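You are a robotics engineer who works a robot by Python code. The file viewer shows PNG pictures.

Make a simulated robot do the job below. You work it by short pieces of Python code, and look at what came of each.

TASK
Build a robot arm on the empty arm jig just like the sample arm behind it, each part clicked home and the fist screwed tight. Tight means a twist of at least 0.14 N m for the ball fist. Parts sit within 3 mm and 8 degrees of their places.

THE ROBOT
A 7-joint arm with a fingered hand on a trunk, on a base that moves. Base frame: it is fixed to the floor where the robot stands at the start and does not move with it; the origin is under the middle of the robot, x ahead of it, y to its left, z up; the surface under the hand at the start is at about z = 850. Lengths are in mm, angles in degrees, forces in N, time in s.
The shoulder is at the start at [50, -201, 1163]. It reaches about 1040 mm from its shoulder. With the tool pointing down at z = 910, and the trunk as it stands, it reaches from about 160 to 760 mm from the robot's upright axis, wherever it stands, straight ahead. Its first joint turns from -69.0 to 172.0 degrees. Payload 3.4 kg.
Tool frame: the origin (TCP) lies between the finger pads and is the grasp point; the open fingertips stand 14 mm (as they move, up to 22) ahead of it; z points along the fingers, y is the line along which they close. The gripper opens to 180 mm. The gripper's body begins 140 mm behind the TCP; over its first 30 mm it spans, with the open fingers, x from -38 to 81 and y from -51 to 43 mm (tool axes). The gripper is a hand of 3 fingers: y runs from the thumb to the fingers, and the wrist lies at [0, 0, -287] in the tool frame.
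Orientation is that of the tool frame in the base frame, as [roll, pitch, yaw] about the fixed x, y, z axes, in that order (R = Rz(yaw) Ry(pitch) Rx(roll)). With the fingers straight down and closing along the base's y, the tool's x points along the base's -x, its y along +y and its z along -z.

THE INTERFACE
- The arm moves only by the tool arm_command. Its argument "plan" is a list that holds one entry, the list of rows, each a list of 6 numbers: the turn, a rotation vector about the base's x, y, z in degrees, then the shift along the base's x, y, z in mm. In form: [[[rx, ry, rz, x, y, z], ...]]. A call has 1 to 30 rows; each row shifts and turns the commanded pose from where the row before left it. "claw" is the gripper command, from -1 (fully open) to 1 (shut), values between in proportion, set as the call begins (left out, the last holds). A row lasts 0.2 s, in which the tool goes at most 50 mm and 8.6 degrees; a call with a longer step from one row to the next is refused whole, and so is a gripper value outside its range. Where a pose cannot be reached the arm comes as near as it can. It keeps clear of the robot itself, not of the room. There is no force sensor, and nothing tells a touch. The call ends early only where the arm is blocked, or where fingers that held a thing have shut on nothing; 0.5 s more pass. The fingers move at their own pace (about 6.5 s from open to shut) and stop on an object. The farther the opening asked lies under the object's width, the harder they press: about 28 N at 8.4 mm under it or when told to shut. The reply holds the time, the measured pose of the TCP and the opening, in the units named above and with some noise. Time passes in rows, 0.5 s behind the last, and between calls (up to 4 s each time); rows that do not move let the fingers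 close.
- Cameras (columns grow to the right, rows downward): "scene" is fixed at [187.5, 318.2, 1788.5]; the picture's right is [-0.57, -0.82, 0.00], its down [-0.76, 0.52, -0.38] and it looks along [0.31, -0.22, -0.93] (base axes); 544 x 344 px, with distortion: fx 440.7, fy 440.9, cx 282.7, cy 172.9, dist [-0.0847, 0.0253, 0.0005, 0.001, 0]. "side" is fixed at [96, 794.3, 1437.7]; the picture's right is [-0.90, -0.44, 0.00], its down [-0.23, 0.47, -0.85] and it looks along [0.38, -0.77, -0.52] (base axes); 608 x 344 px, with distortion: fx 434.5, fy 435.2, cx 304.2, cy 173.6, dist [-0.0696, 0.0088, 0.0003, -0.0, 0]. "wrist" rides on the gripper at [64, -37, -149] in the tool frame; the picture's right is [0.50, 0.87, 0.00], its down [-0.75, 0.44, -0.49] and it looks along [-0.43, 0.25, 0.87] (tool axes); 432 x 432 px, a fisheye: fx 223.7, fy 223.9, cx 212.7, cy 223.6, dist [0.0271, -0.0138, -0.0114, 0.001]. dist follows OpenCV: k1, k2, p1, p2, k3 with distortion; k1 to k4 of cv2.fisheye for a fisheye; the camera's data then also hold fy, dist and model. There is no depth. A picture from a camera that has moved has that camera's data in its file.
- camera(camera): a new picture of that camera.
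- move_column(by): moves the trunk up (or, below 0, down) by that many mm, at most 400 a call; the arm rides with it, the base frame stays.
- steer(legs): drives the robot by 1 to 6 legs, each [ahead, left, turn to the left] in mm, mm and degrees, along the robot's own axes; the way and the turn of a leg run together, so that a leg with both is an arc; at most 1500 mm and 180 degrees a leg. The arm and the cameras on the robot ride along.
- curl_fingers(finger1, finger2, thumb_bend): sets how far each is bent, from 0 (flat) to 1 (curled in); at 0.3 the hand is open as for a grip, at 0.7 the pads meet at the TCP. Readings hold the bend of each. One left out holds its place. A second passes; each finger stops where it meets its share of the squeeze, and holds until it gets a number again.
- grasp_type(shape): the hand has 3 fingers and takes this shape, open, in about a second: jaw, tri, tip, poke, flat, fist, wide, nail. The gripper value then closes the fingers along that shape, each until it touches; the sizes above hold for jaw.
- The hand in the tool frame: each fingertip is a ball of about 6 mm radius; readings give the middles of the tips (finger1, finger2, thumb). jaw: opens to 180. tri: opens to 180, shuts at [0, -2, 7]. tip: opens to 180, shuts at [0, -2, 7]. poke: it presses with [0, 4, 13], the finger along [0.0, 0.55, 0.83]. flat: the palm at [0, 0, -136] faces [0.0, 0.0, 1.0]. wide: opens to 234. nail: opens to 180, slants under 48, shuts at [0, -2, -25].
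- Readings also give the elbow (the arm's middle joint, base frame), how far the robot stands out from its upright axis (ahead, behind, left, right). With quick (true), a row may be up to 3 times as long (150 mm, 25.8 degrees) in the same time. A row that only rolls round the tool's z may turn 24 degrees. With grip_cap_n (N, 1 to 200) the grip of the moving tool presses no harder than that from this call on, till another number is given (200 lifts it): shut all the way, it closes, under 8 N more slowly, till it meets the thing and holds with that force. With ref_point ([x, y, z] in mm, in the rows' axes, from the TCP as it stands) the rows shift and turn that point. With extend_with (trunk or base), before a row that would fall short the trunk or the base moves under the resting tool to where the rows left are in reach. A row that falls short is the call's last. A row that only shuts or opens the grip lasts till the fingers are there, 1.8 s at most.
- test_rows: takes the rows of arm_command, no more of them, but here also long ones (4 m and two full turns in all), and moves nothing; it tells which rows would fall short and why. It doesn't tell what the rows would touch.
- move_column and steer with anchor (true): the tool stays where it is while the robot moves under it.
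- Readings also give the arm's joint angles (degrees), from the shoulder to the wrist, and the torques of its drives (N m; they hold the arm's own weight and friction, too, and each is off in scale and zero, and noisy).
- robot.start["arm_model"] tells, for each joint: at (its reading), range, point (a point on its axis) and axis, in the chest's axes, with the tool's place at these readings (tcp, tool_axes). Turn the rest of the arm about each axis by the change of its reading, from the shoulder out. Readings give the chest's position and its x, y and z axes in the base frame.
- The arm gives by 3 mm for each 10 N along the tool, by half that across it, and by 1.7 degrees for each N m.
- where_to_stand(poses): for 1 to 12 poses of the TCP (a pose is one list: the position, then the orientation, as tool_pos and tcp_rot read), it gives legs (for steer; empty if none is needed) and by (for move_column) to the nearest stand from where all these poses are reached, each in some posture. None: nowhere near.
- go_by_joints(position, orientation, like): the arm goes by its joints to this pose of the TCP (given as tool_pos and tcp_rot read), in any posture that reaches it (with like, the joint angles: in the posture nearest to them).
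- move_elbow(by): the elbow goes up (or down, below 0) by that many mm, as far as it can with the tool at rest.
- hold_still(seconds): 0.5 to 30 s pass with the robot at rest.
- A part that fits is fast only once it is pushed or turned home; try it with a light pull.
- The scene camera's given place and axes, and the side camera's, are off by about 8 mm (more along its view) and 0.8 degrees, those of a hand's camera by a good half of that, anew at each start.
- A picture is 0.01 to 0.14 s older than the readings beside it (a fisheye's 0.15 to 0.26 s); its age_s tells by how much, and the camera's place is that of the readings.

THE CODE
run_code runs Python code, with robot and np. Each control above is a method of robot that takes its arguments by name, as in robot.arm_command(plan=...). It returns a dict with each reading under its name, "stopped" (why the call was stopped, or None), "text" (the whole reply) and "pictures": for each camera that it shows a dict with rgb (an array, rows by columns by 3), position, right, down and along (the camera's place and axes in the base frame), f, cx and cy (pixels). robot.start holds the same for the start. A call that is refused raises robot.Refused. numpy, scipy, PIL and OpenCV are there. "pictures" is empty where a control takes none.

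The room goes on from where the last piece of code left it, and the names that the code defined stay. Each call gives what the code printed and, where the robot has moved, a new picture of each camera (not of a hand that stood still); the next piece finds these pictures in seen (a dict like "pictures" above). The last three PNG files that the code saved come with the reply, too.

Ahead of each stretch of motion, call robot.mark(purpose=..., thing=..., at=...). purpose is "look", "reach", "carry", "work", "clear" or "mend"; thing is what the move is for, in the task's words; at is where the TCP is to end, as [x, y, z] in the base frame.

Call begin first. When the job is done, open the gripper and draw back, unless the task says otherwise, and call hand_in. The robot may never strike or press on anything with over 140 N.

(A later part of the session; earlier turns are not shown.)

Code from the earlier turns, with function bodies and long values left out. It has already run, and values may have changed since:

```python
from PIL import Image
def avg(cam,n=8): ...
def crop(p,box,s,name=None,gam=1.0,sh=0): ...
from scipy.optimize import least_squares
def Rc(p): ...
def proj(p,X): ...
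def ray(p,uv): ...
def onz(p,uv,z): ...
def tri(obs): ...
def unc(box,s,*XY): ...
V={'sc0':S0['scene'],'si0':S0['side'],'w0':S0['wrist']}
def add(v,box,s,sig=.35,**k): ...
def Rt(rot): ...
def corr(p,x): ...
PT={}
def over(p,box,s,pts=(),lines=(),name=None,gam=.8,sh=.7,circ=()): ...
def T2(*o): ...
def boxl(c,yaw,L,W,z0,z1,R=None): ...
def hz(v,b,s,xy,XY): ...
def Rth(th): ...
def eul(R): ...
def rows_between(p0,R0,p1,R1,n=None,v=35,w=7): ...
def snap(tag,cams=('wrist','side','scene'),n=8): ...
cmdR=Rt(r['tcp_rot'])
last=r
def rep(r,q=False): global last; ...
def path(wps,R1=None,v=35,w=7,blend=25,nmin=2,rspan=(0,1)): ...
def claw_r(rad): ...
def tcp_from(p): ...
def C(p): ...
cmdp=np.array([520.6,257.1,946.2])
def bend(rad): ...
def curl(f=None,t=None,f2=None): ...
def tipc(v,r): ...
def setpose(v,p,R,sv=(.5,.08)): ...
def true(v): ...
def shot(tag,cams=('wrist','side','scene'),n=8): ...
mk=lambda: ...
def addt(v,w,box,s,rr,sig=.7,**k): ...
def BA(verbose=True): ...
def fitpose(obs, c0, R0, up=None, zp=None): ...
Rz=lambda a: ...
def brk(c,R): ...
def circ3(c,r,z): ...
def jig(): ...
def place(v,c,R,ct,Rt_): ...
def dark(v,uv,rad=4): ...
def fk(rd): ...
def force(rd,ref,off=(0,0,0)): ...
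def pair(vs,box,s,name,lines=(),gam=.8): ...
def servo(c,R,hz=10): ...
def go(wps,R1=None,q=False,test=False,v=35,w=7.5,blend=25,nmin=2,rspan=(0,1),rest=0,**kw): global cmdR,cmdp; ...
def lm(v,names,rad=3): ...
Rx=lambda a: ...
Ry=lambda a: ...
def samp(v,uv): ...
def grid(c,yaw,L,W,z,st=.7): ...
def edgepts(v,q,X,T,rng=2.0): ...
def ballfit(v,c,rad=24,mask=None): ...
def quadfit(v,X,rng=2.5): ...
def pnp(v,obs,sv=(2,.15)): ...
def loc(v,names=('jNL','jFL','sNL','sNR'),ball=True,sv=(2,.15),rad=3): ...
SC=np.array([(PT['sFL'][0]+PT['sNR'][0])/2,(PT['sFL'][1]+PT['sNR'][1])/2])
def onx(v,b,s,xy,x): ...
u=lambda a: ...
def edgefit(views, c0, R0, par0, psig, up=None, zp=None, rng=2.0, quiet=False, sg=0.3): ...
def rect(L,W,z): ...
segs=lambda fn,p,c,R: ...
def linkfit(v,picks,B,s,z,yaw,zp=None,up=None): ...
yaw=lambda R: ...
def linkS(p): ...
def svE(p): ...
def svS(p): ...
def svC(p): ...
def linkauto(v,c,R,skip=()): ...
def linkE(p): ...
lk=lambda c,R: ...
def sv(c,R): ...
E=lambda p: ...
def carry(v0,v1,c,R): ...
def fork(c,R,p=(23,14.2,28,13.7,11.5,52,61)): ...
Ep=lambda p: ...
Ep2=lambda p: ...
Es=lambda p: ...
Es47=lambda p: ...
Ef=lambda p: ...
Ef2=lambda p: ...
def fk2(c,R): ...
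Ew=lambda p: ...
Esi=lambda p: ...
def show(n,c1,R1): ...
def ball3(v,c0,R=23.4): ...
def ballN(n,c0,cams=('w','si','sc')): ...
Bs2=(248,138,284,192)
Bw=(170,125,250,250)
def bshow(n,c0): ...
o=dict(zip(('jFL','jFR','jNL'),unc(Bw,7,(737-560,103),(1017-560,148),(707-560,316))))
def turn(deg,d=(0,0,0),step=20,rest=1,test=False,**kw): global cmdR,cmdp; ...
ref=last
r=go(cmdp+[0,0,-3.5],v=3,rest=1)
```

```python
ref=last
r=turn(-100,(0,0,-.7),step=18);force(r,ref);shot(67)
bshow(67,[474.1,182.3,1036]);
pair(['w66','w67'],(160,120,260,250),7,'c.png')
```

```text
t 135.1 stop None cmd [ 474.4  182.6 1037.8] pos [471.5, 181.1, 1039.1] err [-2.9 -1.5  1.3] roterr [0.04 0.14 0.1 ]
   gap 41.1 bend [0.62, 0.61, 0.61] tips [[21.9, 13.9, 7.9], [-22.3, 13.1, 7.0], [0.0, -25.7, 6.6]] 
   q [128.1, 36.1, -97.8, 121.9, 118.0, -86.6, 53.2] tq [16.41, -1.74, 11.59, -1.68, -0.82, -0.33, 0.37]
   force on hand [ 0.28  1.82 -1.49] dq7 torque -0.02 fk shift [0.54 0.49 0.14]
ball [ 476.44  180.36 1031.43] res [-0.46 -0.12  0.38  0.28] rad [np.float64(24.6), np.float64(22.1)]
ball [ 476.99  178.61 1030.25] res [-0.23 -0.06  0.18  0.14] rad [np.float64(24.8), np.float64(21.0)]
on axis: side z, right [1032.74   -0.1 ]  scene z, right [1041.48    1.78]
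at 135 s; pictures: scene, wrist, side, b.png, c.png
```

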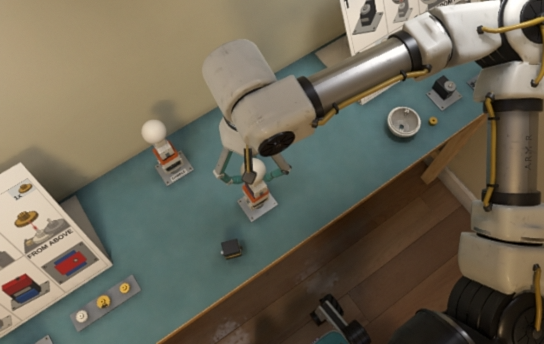

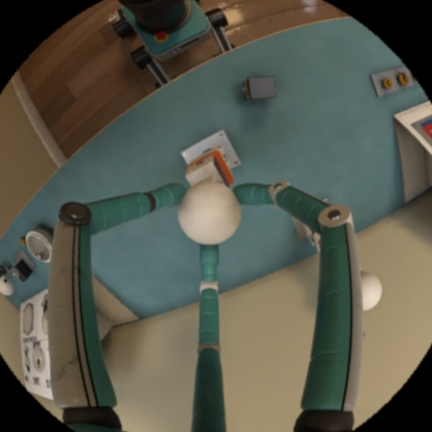

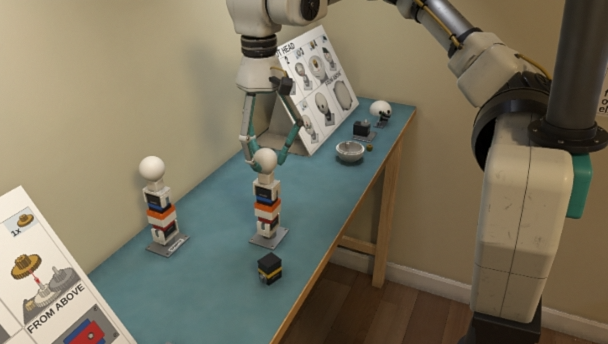

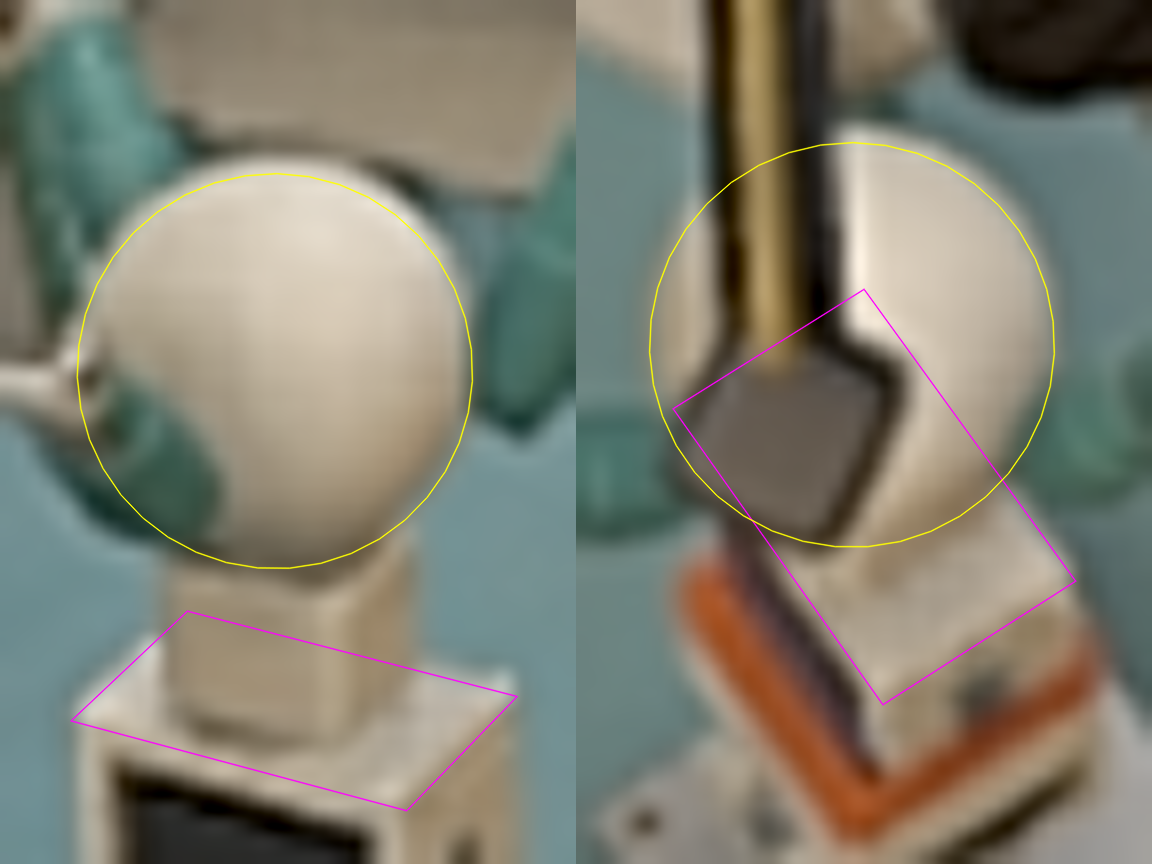

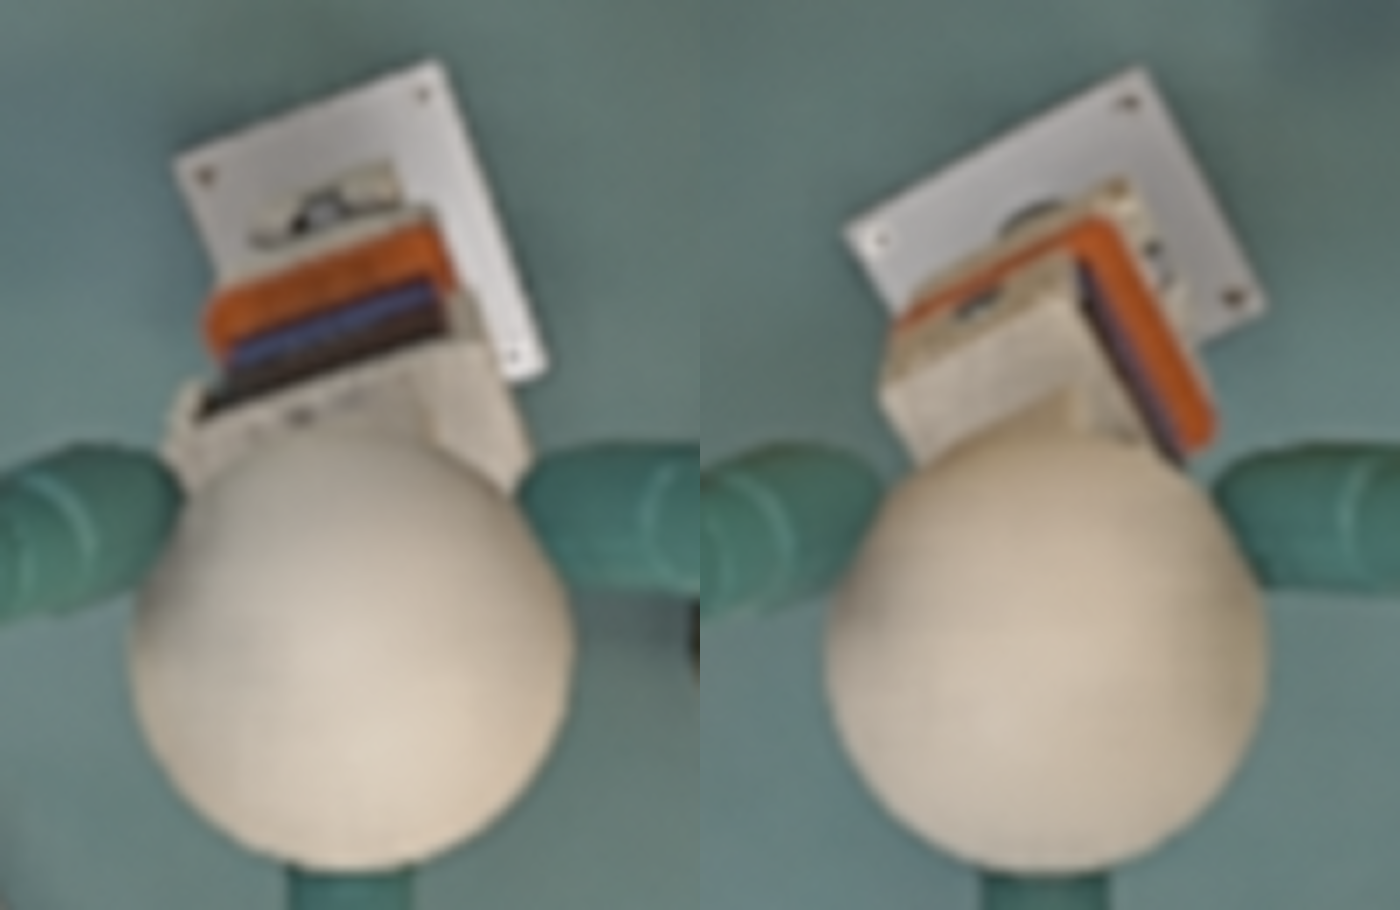

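```python
from scipy.ndimage import map_coordinates
def btop(n,xy=(474.1,182.3),z0=1036,R=22.3,angs=np.arange(-60,61,6),pr=True):
    v='si%d'%n;q=C(V[v]);im=V[v].get('rgbf',V[v]['rgb']).astype(float)[...,0];c=np.r_[xy,z0]
    d=c-q['position'];d/=np.linalg.norm(d);e=np.cross(d,[0,0,1.]);e/=np.linalg.norm(e);g=np.cross(e,d);out=[]
    for a in np.radians(angs):
        rr=np.linspace(R-7,R+7,141);U=proj(q,c+rr[:,None]*(np.cos(a)*g+np.sin(a)*e))
        I=map_coordinates(im,[U[:,1],U[:,0]],order=3);G=-np.gradient(I);i=G.argmax();lo,hi=max(i-14,0),i+15;w=np.clip(G[lo:hi],0,None)**2
        out.append((rr[lo:hi]*w).sum()/w.sum())
    out=np.array(out);a=np.radians(angs)
    s=least_squares(lambda x:out-(R+x[0]*np.cos(a)+x[1]*np.sin(a)),[0,0],loss='cauchy',f_scale=.3)
    z=z0+s.x[0]/g[2]
    if pr:print(n,'z %.2f side %.2f'%(z,s.x[1]),'mad %.2f'%np.median(np.abs(s.fun)))
    return z
for n in(63,64):btop(n,z0=1040)
for n in(65,66,67):btop(n)
print('sample');btop(67,SC,1033)
ref=last
r=turn(-112,(0,0,-.3),step=18);force(r,ref);shot(68);btop(68);print(r['text'])
pair(['si66','si68'],Bs2,16,'b.png')
```

```text
63 z 1039.99 side -1.08 mad 0.17
64 z 1040.26 side -0.78 mad 0.16
65 z 1036.33 side -0.71 mad 0.09
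66 z 1036.29 side -0.48 mad 0.14
67 z 1036.03 side 0.36 mad 0.22
sample
67 z 1032.86 side 0.74 mad 0.09
t 137.2 stop None cmd [ 474.4  182.6 1037.5] pos [471.1, 181.9, 1038.1] err [-3.3 -0.7  0.6] roterr [0.27 0.24 0.1 ]
   gap 41.4 bend [0.62, 0.61, 0.61] tips [[21.5, 11.7, 7.2], [-22.3, 13.1, 7.0], [0.0, -25.7, 6.6]] 
   q [142.6, 31.5, -114.3, 121.2, 126.0, -74.4, 158.2] tq [14.88, -3.43, 11.0, -2.14, -0.42, -0.04, 0.34]
   force on hand [ 0.24 -1.28  2.8 ] dq7 torque -0.03 fk shift [ 0.15 -0.42 -1.22]
68 z 1035.20 side 0.98 mad 0.23
time_s: 137.2
tool_pos: [471.1, 181.9, 1038.1]
tcp_rot: [-179.7, 0.2, 8.1]
finger_gap: 41.4
shape: jaw
bend: [0.62, 0.61, 0.61]
fingertips: [[21.5, 11.7, 7.2], [-22.3, 13.1, 7.0], [0.0, -25.7, 6.6]]
joint angles: [142.6, 31.5, -114.3, 121.2, 126.0, -74.4, 158.2]
joint torques: [14.88, -3.43, 11.0, -2.14, -0.42, -0.04, 0.34]
elbow: [293.9, -127.2, 1404.5]
joints allow a turn about the tool's z of: [40.0, -340.0]
trunk travel left (down, up): [-271.0, 272.0]
robot x, y, heading: [-3.1, 241.7, 0.3]
stands out: [552.0, 263.0, 252.0, 459.0]
chest position: [32.1, 240.3, 1164.0]
chest axes: [[0.9947, 0.0041, -0.1032], [-0.0038, 1.0, 0.0032], [0.1032, -0.0028, 0.9947]]
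at 137 s; pictures: scene, wrist, side, b.png
```

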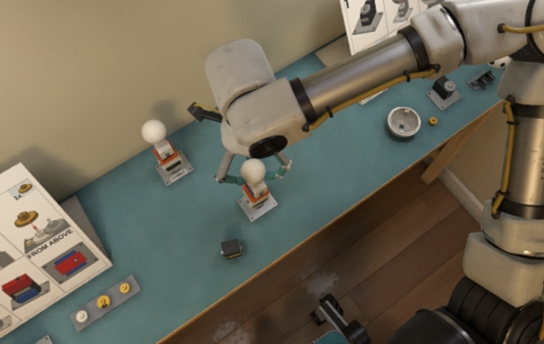

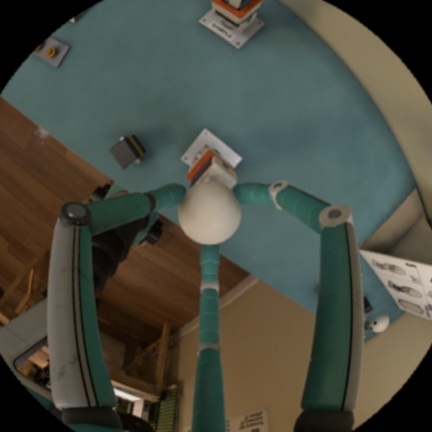

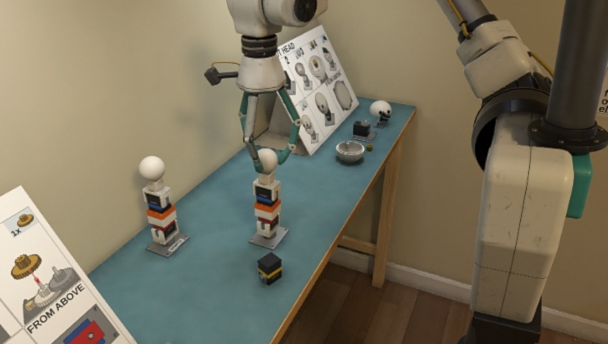

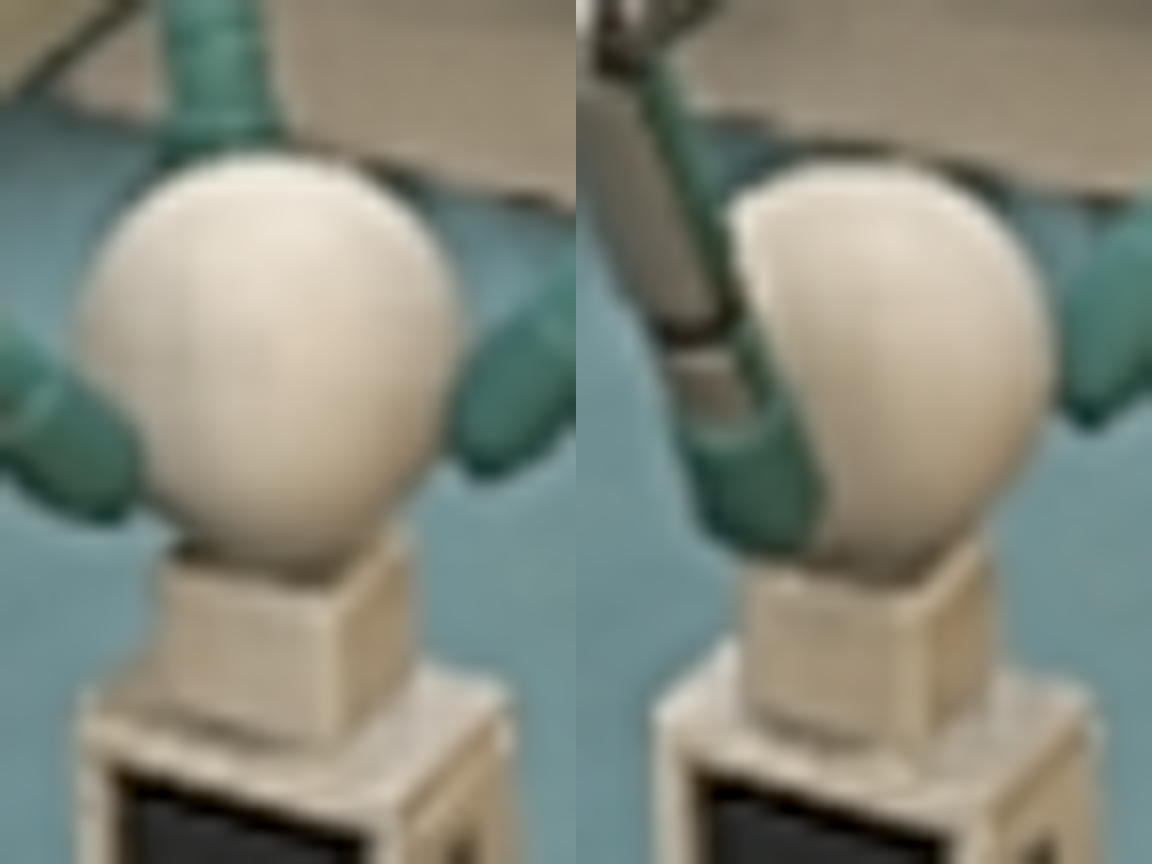

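```python
def turn(deg,d=(0,0,0),step=20,rest=0,pre=0,test=False,**kw):
    global cmdp,cmdR
    n=int(np.ceil(abs(deg)/step))
    while True:
        k=np.arange(n)+.5;sp=np.minimum(1,np.minimum(k,n-k)/1.4);sp/=sp.sum()
        if sp.max()*abs(deg)<=step:break
        n+=1
    rows=np.vstack([np.zeros((pre,6)),sp[:,None]*np.r_[0,0,deg,d],np.zeros((rest,6))])
    if test: print(robot.test_rows(plan=[rows.tolist()])['text']);return
    r=robot.arm_command(plan=[rows.tolist()],**kw);cmdp=cmdp+d;cmdR=Rz(deg)@cmdR;rep(r);return r
turn(330,step=22,test=True)
robot.mark(purpose='work',thing='ball fist',at=cmdp.tolist())
r=turn(330,(0,0,1.5),step=22,pre=1,rest=1,claw=claw_r(36));shot(69);btop(69);print(r['text'])
pair(['si68','si69'],Bs2,16,'b.png')
pair(['w68','w69'],(160,120,260,260),7,'c.png')
```

```text
every row is in reach
fingertips at the last pose, as now bent (base frame): [[487.0, 162.0, 1030.0], [445.0, 178.0, 1030.0], [481.0, 205.0, 1030.0]]
t 142.2 stop None cmd [ 474.4  182.6 1039. ] pos [471.0, 182.3, 1037.9] err [-3.4 -0.3 -1.1] roterr [0.07 0.19 0.3 ]
   gap 60.2 bend [0.57, 0.57, 0.56] tips [[30.5, 17.8, 6.8], [-30.8, 17.8, 6.5], [-0.3, -35.4, 7.0]] 
   q [106.1, 36.0, -73.3, 122.5, 109.9, -104.3, -157.8] tq [18.19, -1.92, 13.59, -0.34, -0.69, -0.05, 0.27]
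69 z 1035.44 side 0.11 mad 0.08
time_s: 142.2
tool_pos: [471.0, 182.3, 1037.9]
tcp_rot: [180.0, 0.2, -21.7]
finger_gap: 60.2
shape: jaw
bend: [0.57, 0.57, 0.56]
fingertips: [[30.5, 17.8, 6.8], [-30.8, 17.8, 6.5], [-0.3, -35.4, 7.0]]
joint angles: [106.1, 36.0, -73.3, 122.5, 109.9, -104.3, -157.8]
joint torques: [18.19, -1.92, 13.59, -0.34, -0.69, -0.05, 0.27]
elbow: [377.6, -155.8, 1231.6]
joints allow a turn about the tool's z of: [360.0, -10.0]
trunk travel left (down, up): [-271.0, 272.0]
robot x, y, heading: [-3.1, 241.7, 0.3]
stands out: [570.0, 263.0, 252.0, 482.0]
chest position: [34.0, 240.2, 1163.1]
chest axes: [[0.9945, 0.0041, -0.1044], [-0.0037, 1.0, 0.0034], [0.1044, -0.003, 0.9945]]
at 142 s; pictures: scene, wrist, side, b.png, c.png
```

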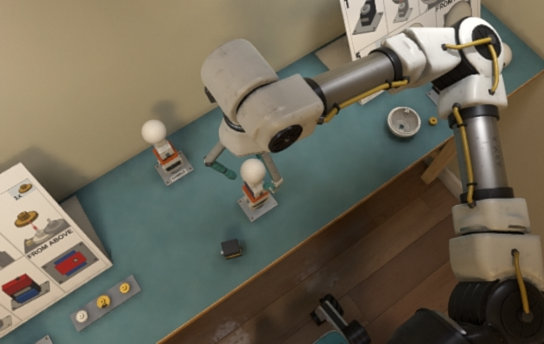

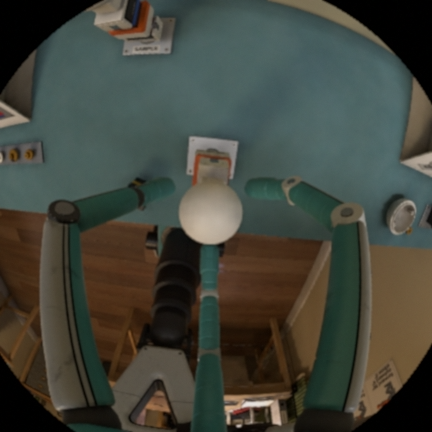

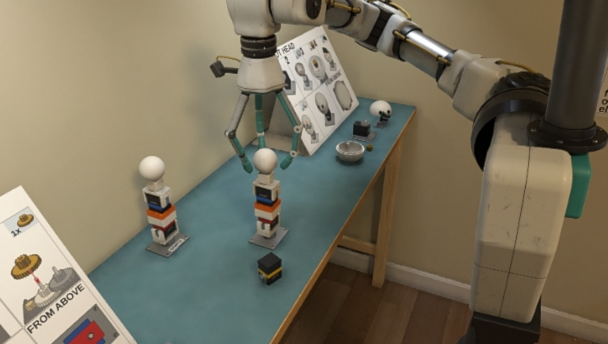

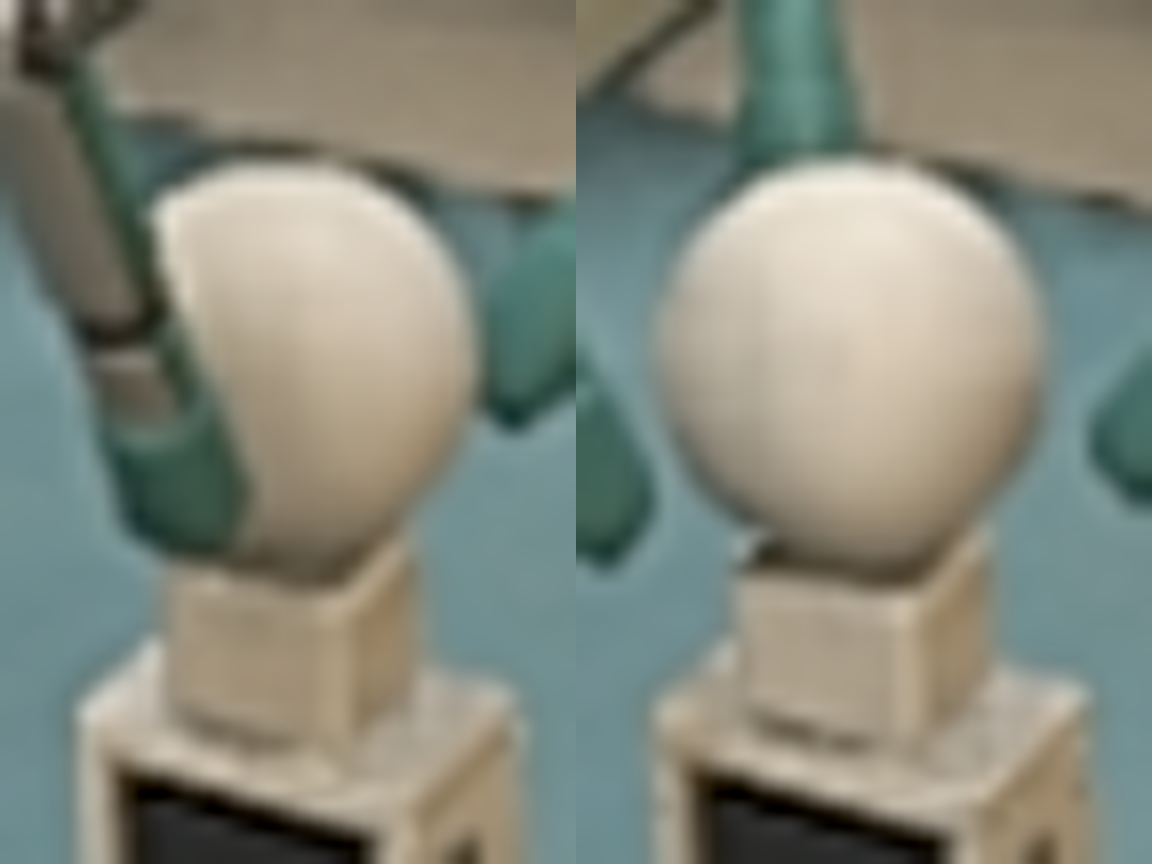

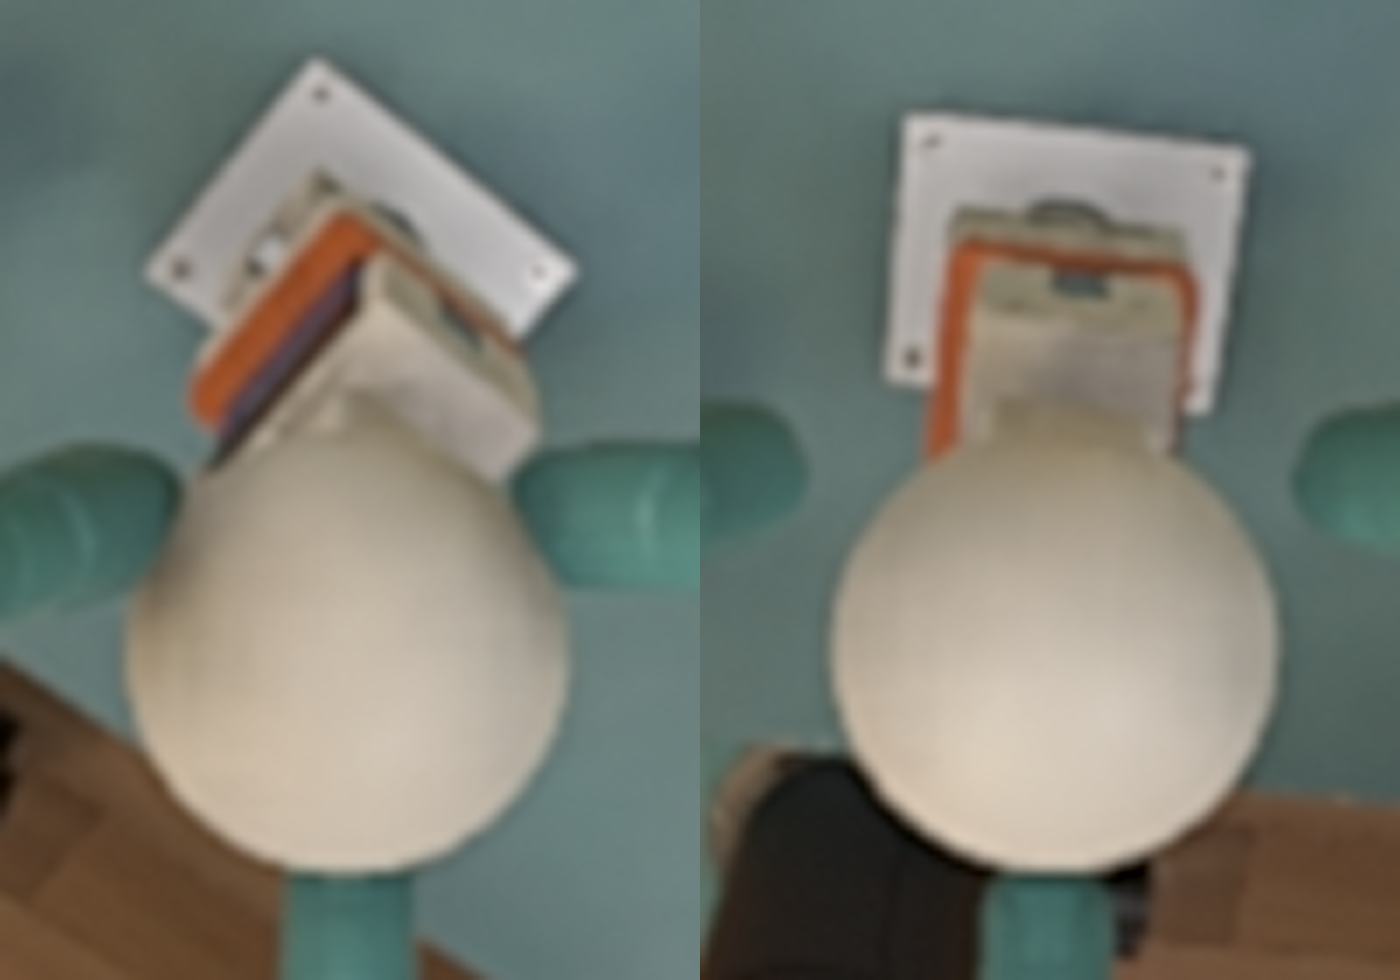

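```python
tag=70
def stroke(parts,dz=-1.6):
    global tag
    for i,a in enumerate(parts):
        kw=dict(claw=1,pre=1) if i==0 else {}
        r=turn(-a,(0,0,dz*a/sum(parts)),step=19,rest=1,**kw);shot(tag,('wrist','side'));btop(tag);tag+=1
        if r['stopped'] or abs(r['joint torques'][6]-.33)>.13: print('TORQUE/STOP');return False
    return True
stroke([170,165])
pair(['si69','si%d'%(tag-1)],Bs2,16,'b.png')
```

```text
t 146.2 stop None cmd [ 474.4   182.6  1038.19] pos [472.0, 181.7, 1037.5] err [-2.4  -0.9  -0.69] roterr [ 0.  -0.   0.3]
   gap 41.7 bend [0.61, 0.61, 0.6] tips [[23.3, 12.5, 6.5], [-22.4, 12.6, 7.4], [-0.3, -25.4, 6.6]] 
   q [122.5, 36.8, -92.1, 122.3, 115.4, -90.5, 7.0] tq [17.81, -1.88, 13.52, -1.09, -0.76, 0.13, 0.38]
70 z 1034.77 side -0.83 mad 0.12
t 148.7 stop None cmd [ 474.4  182.6 1037.4] pos [471.6, 181.2, 1037.1] err [-2.8 -1.4 -0.3] roterr [0.  0.  0.4]
   gap 41.2 bend [0.61, 0.61, 0.6] tips [[22.6, 12.8, 6.9], [-22.7, 13.1, 6.9], [-0.3, -25.4, 6.6]] 
   q [142.8, 31.0, -114.9, 121.4, 125.8, -73.9, 163.0] tq [16.37, -2.88, 11.99, -2.79, -0.9, 0.22, 0.36]
71 z 1034.46 side 0.14 mad 0.16
at 149 s; pictures: scene, wrist, side, b.png
```

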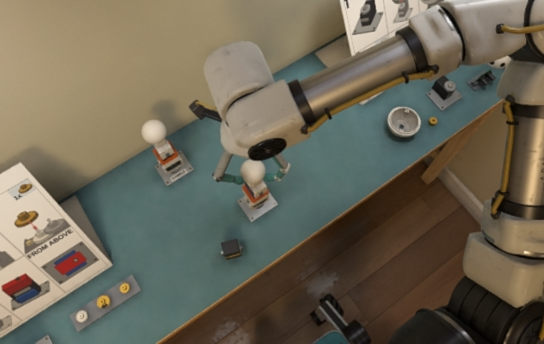

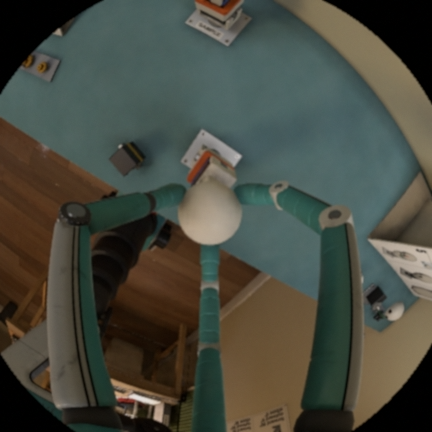

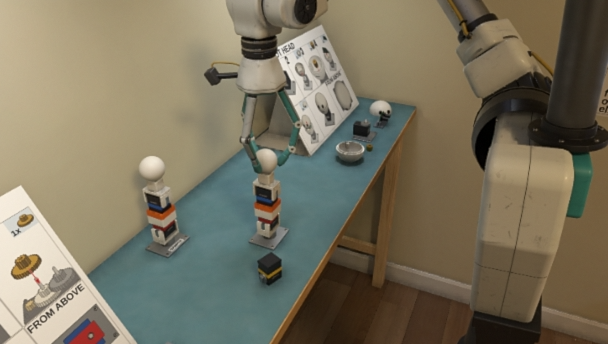

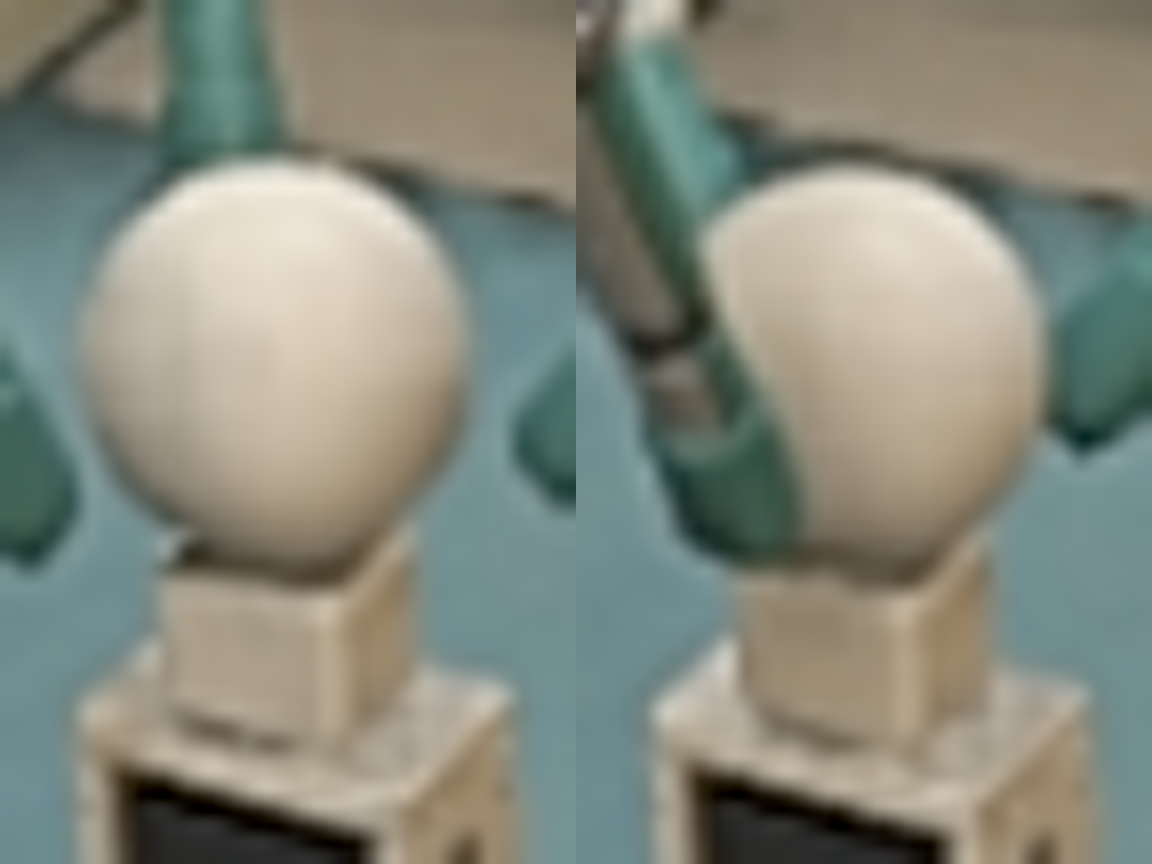

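```python
def rewind(a,z):
    global tag
    r=turn(a,(0,0,z-cmdp[2]),step=22,pre=1,rest=0,claw=claw_r(35));shot(tag,('wrist','side'));btop(tag);tag+=1
rewind(340,1038.5)
stroke([170,170],-1.2)
pair(['si69','si%d'%(tag-1)],Bs2,16,'b.png')
```

```text
t 153.7 stop None cmd [ 474.4  182.6 1038.5] pos [470.9, 180.9, 1038.4] err [-3.5 -1.7 -0.1] roterr [0.15 0.16 0.3 ]
   gap 58.2 bend [0.57, 0.57, 0.57] tips [[30.6, 17.7, 7.0], [-30.8, 17.6, 6.8], [-0.7, -34.0, 6.7]] 
   q [105.6, 35.9, -72.6, 122.5, 109.7, -104.9, -162.6] tq [17.85, -1.62, 13.51, -0.08, -0.81, 0.01, 0.28]
72 z 1034.54 side -0.01 mad 0.14
t 157.4 stop None cmd [ 474.4  182.6 1037.9] pos [470.0, 181.0, 1037.4] err [-4.4 -1.6 -0.5] roterr [ 0.09 -0.11  0.3 ]
   gap 42.9 bend [0.61, 0.61, 0.6] tips [[23.4, 13.0, 6.9], [-22.6, 13.2, 6.9], [-0.2, -26.8, 6.2]] 
   q [122.0, 36.9, -91.3, 122.5, 115.2, -91.0, 2.5] tq [17.5, -2.9, 12.98, -1.41, -0.59, 0.04, 0.38]
73 z 1033.78 side -0.13 mad 0.08
t 160.3 stop None cmd [ 474.4  182.6 1037.3] pos [470.7, 179.6, 1036.1] err [-3.7 -3.  -1.2] roterr [0.  0.  0.4]
   gap 42.9 bend [0.61, 0.61, 0.6] tips [[22.1, 12.5, 7.1], [-22.6, 13.2, 6.9], [-0.2, -26.8, 6.2]] 
   q [142.3, 31.3, -114.3, 121.4, 125.5, -74.4, 163.3] tq [14.44, -2.45, 11.84, -2.43, -0.51, 0.02, 0.32]
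74 z 1033.35 side 0.49 mad 0.08
at 160 s; pictures: scene, wrist, side, b.png
```

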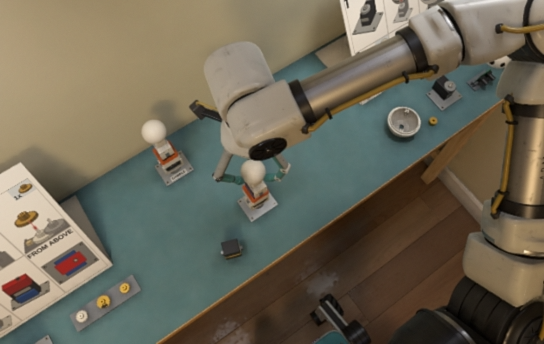

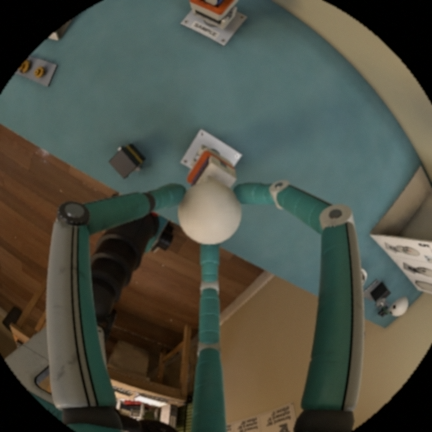

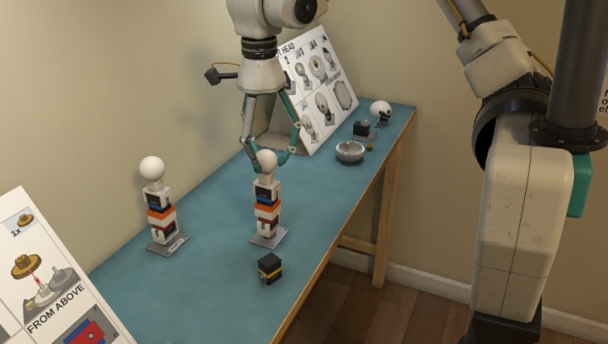

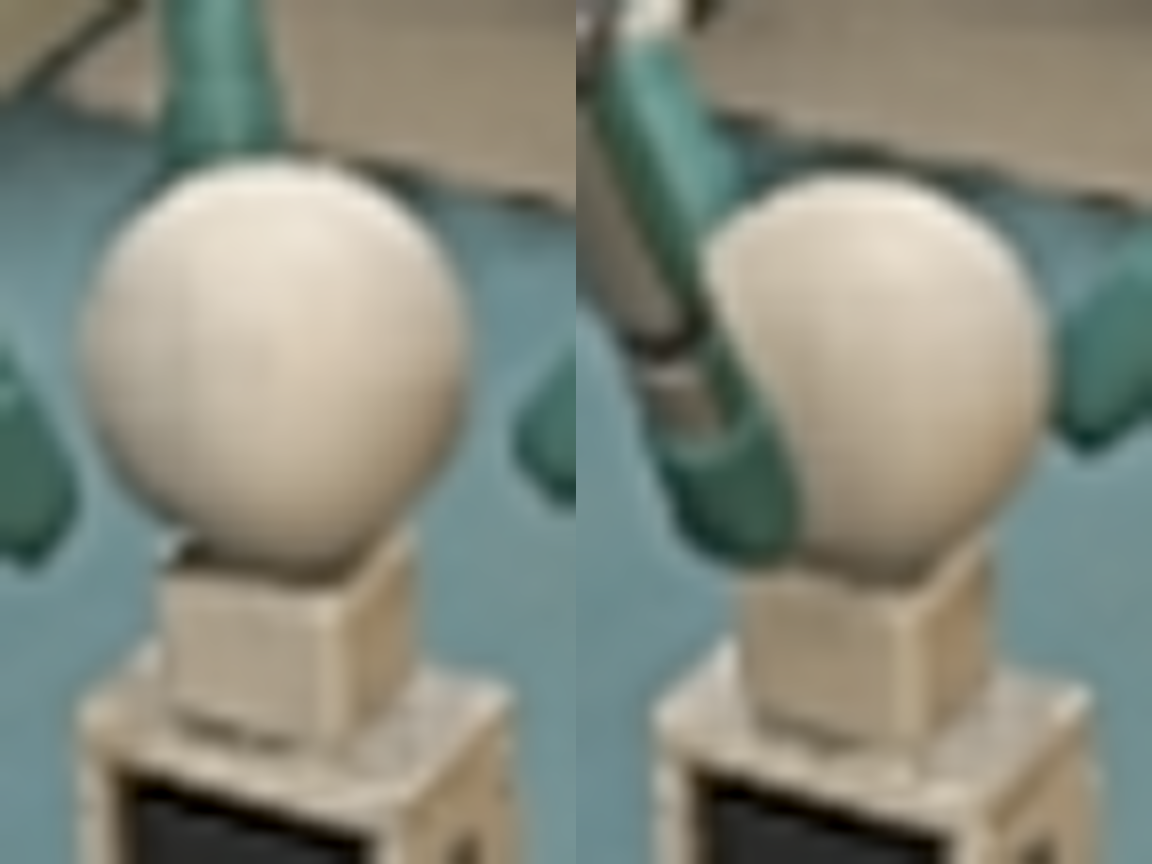

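```python
rewind(340,1038.)
stroke([114,113,113],-1.0)
pair(['si69','si%d'%(tag-1)],Bs2,16,'b.png')
```

```text
t 165.3 stop None cmd [ 474.4  182.6 1038. ] pos [470.5, 180.9, 1036.1] err [-3.9 -1.7 -1.9] roterr [0.06 0.19 0.7 ]
   gap 56.6 bend [0.57, 0.57, 0.57] tips [[30.9, 16.8, 7.2], [-29.5, 17.2, 6.7], [0.2, -35.0, 6.6]] 
   q [104.9, 35.9, -72.7, 122.6, 109.1, -104.8, -163.1] tq [18.0, -2.01, 13.5, -0.25, -0.79, 0.04, 0.27]
75 z 1033.51 side 0.08 mad 0.07
t 168.5 stop None cmd [ 474.4   182.6  1037.66] pos [470.0, 180.7, 1035.4] err [-4.4  -1.9  -2.26] roterr [-0.15  0.13  0.3 ]
   gap 40.7 bend [0.61, 0.61, 0.61] tips [[23.6, 13.0, 6.8], [-23.8, 13.5, 7.2], [0.6, -24.2, 6.5]] 
   q [115.5, 37.0, -84.6, 122.7, 112.6, -95.9, -51.6] tq [19.9, -3.0, 15.04, -1.33, -1.21, 0.81, 0.37]
76 z 1032.83 side -0.40 mad 0.09
t 170.5 stop None cmd [ 474.4   182.6  1037.33] pos [471.3, 181.2, 1035.4] err [-3.1  -1.4  -1.93] roterr [-0.13  0.49  0.4 ]
   gap 40.6 bend [0.61, 0.61, 0.61] tips [[23.6, 13.0, 6.8], [-23.8, 13.5, 7.2], [-0.1, -25.7, 7.1]] 
   q [127.7, 35.8, -98.0, 122.0, 117.8, -86.5, 57.2] tq [20.92, -1.27, 15.37, -3.91, -1.87, 0.21, 0.37]
77 z 1033.07 side -0.54 mad 0.09
t 172.6 stop None cmd [ 474.4  182.6 1037. ] pos [470.7, 181.7, 1034.3] err [-3.7 -0.9 -2.7] roterr [0.4  0.02 0.3 ]
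   gap 40.6 bend [0.61, 0.61, 0.61] tips [[22.3, 13.2, 7.2], [-23.8, 13.5, 7.2], [0.1, -25.5, 7.5]] 
   q [142.3, 31.6, -114.3, 121.8, 125.3, -74.1, 163.5] tq [18.56, -1.66, 12.67, -3.26, -0.82, -0.78, 0.36]
78 z 1032.88 side 0.88 mad 0.11
at 173 s; pictures: scene, wrist, side, b.png
```

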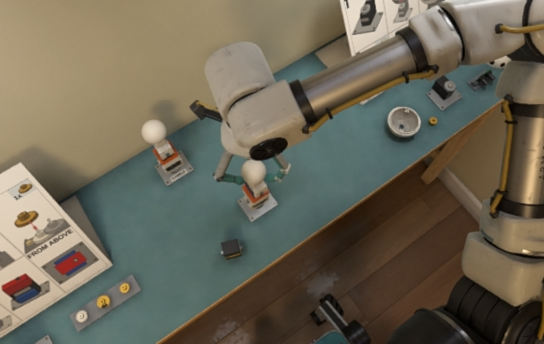

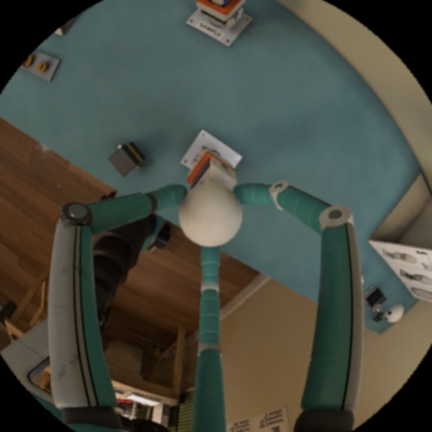

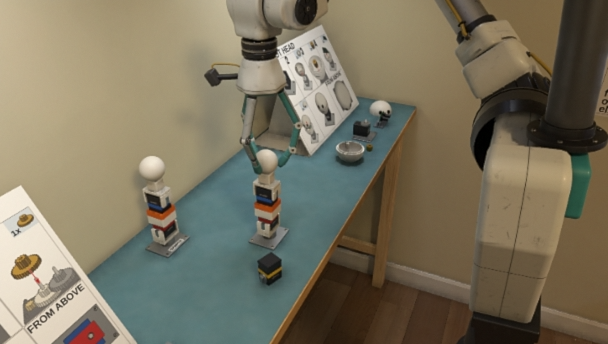

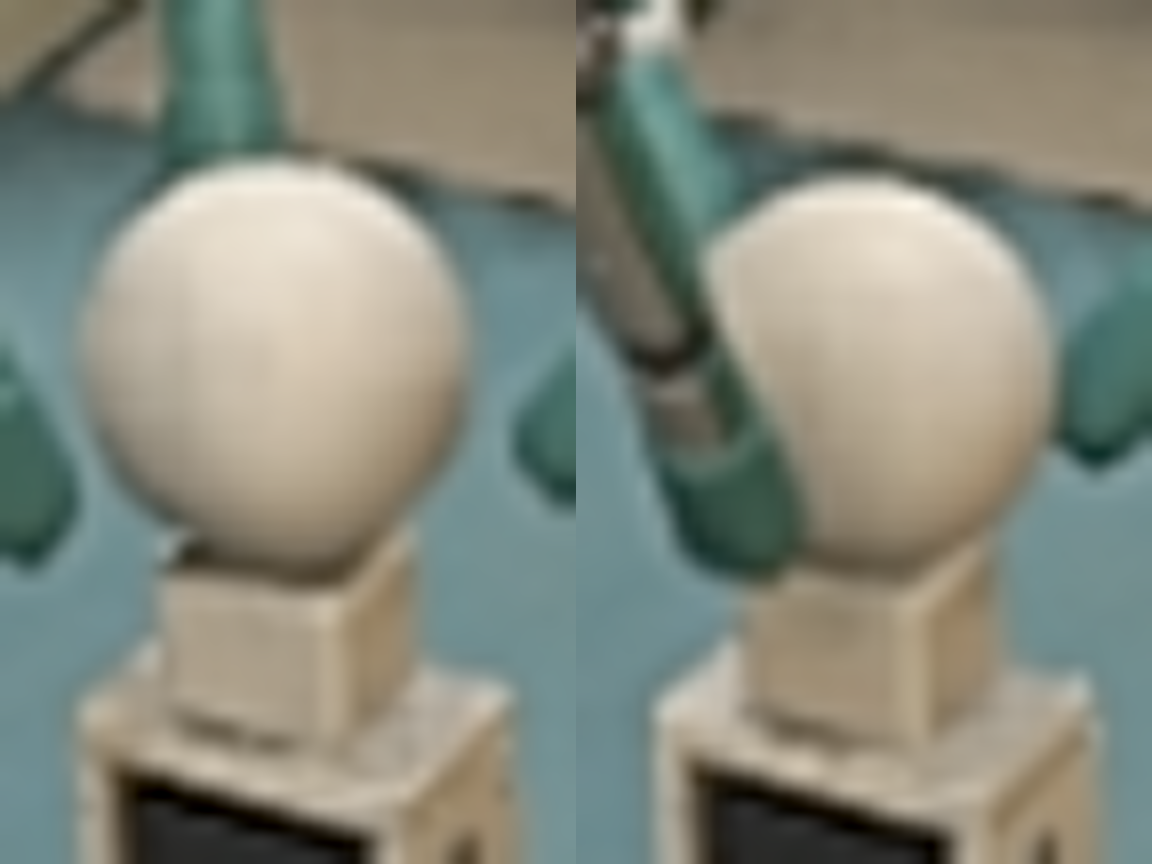

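```python
rewind(340,1039.5)
stroke([114,113,113],-1.0)
pair(['si75','si%d'%(tag-1)],Bs2,16,'b.png')
```

```text
t 177.6 stop None cmd [ 474.4  182.6 1039.5] pos [471.0, 181.5, 1038.7] err [-3.4 -1.1 -0.8] roterr [0.09 0.29 0.7 ]
   gap 57.6 bend [0.57, 0.57, 0.57] tips [[30.5, 16.8, 7.9], [-31.1, 18.0, 8.3], [-0.1, -36.1, 6.9]] 
   q [105.4, 35.9, -72.4, 122.5, 109.7, -105.0, -163.0] tq [18.1, -0.97, 13.61, 0.21, -0.8, -0.01, 0.27]
79 z 1032.50 side 0.02 mad 0.11
t 181.0 stop None cmd [ 474.4   182.6  1039.16] pos [470.8, 181.4, 1038.6] err [-3.6  -1.2  -0.56] roterr [ 0.22 -0.05  1.1 ]
   gap 42.3 bend [0.61, 0.61, 0.6] tips [[24.6, 10.1, 7.2], [-22.7, 17.2, 7.3], [0.1, -26.7, 7.0]] 
   q [115.3, 37.2, -83.7, 122.7, 112.8, -96.4, -52.3] tq [17.33, -2.66, 13.82, -1.62, -0.92, 0.52, 0.63]
80 z 1031.96 side -0.39 mad 0.08
TORQUE/STOP
at 181 s; pictures: scene, wrist, side, b.png
```

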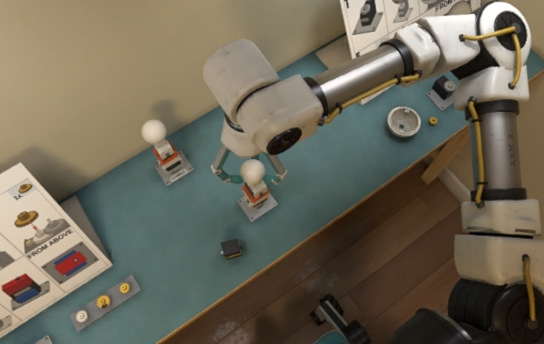

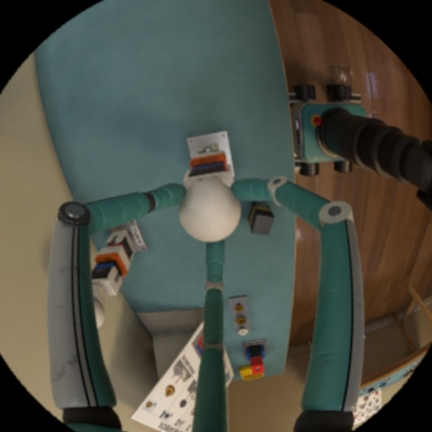

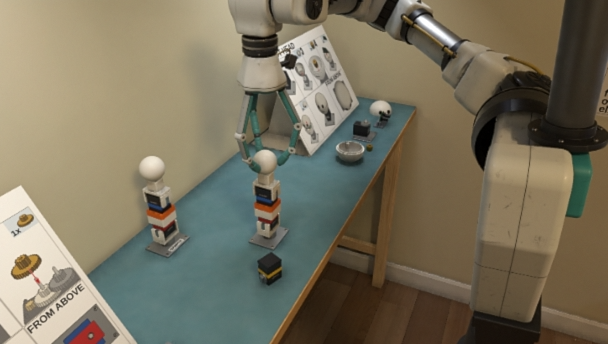

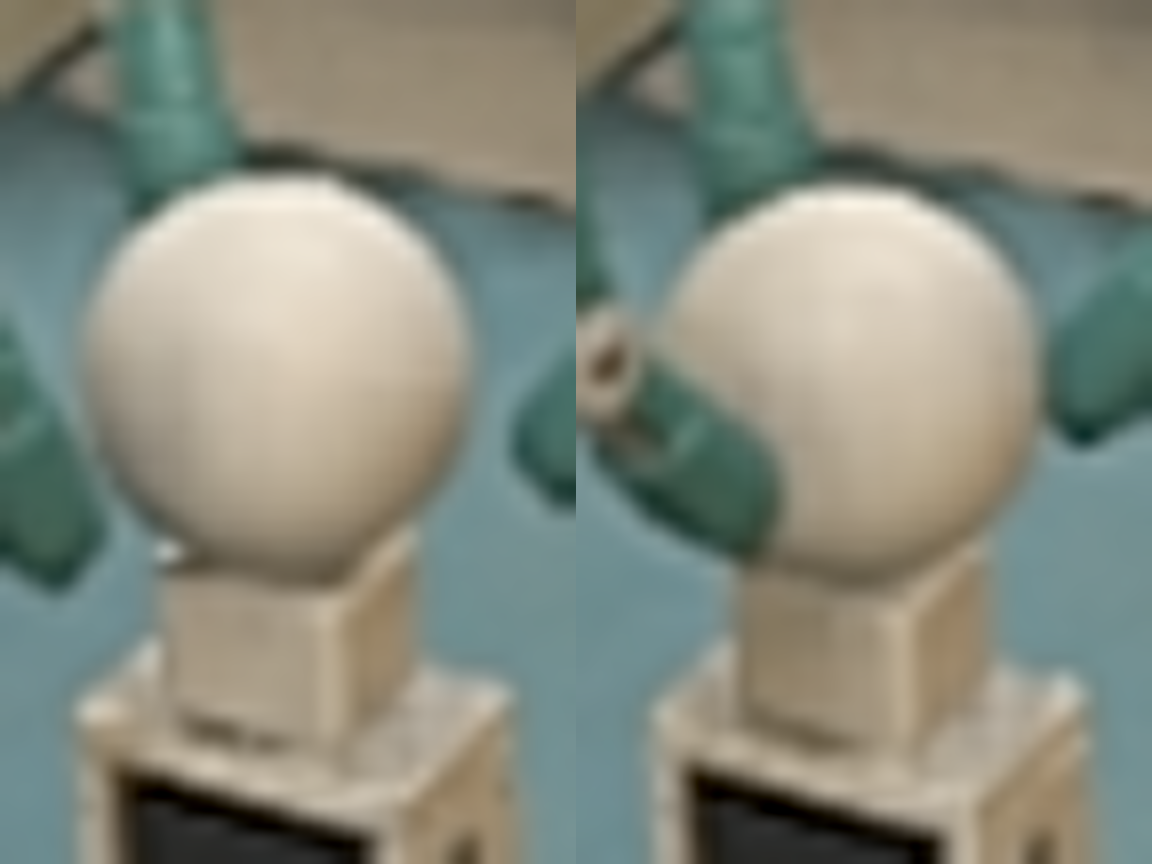

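```python
pe=np.array([440.,150.,1150.])
robot.mark(purpose='clear',thing='ball fist',at=pe.tolist())
rows,p,R=path([[cmdp[0],cmdp[1],1115],pe],None,22,7.5,25)
rows=np.vstack([np.zeros((1,6)),rows,np.zeros((1,6))])
t=robot.test_rows(plan=[rows.tolist()])['text'];print(t)
if t.startswith('every row'):
    r=robot.arm_command(plan=[rows.tolist()],claw=-1);cmdp=p;cmdR=R;rep(r)
    shot(90);btop(90,z0=1032);btop(90,SC,1033)
    a=over(V['si90'],(125,145,195,265),8);b=over(V['si90'],(232,138,302,258),8)
    Image.fromarray(np.hstack([a,b])).save('a.png')
    a=over(V['sc90'],(130,110,205,195),9);b=over(V['sc90'],(220,145,295,230),9)
    Image.fromarray(np.hstack([a,b])).save('b.png')
    over(V['w90'],(70,110,290,300),5,name='c.png')
```

```text
every row is in reach
fingertips at the last pose, as now bent (base frame): [[413.0, 137.0, 1144.0], [438.0, 176.0, 1144.0], [457.0, 131.0, 1144.0]]
t 185.5 stop None cmd [ 440.  150. 1150.] pos [435.5, 147.6, 1149.5] err [-4.5 -2.4 -0.5] roterr [ 0.22 -0.05  0.6 ]
   gap 179.5 bend [0.3, 0.3, 0.3] tips [[84.5, 47.2, 7.4], [-83.7, 48.2, 7.2], [0.0, -96.8, 8.0]] 
   q [128.9, 40.1, -80.5, 118.5, 127.7, -103.1, -54.4] tq [15.73, -3.22, 12.18, -2.52, -0.71, 0.12, 0.28]
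90 z 1032.25 side 0.34 mad 0.21
90 z 1032.86 side 0.74 mad 0.10
at 185 s; pictures: scene, wrist, side, a.png, b.png, c.png
```

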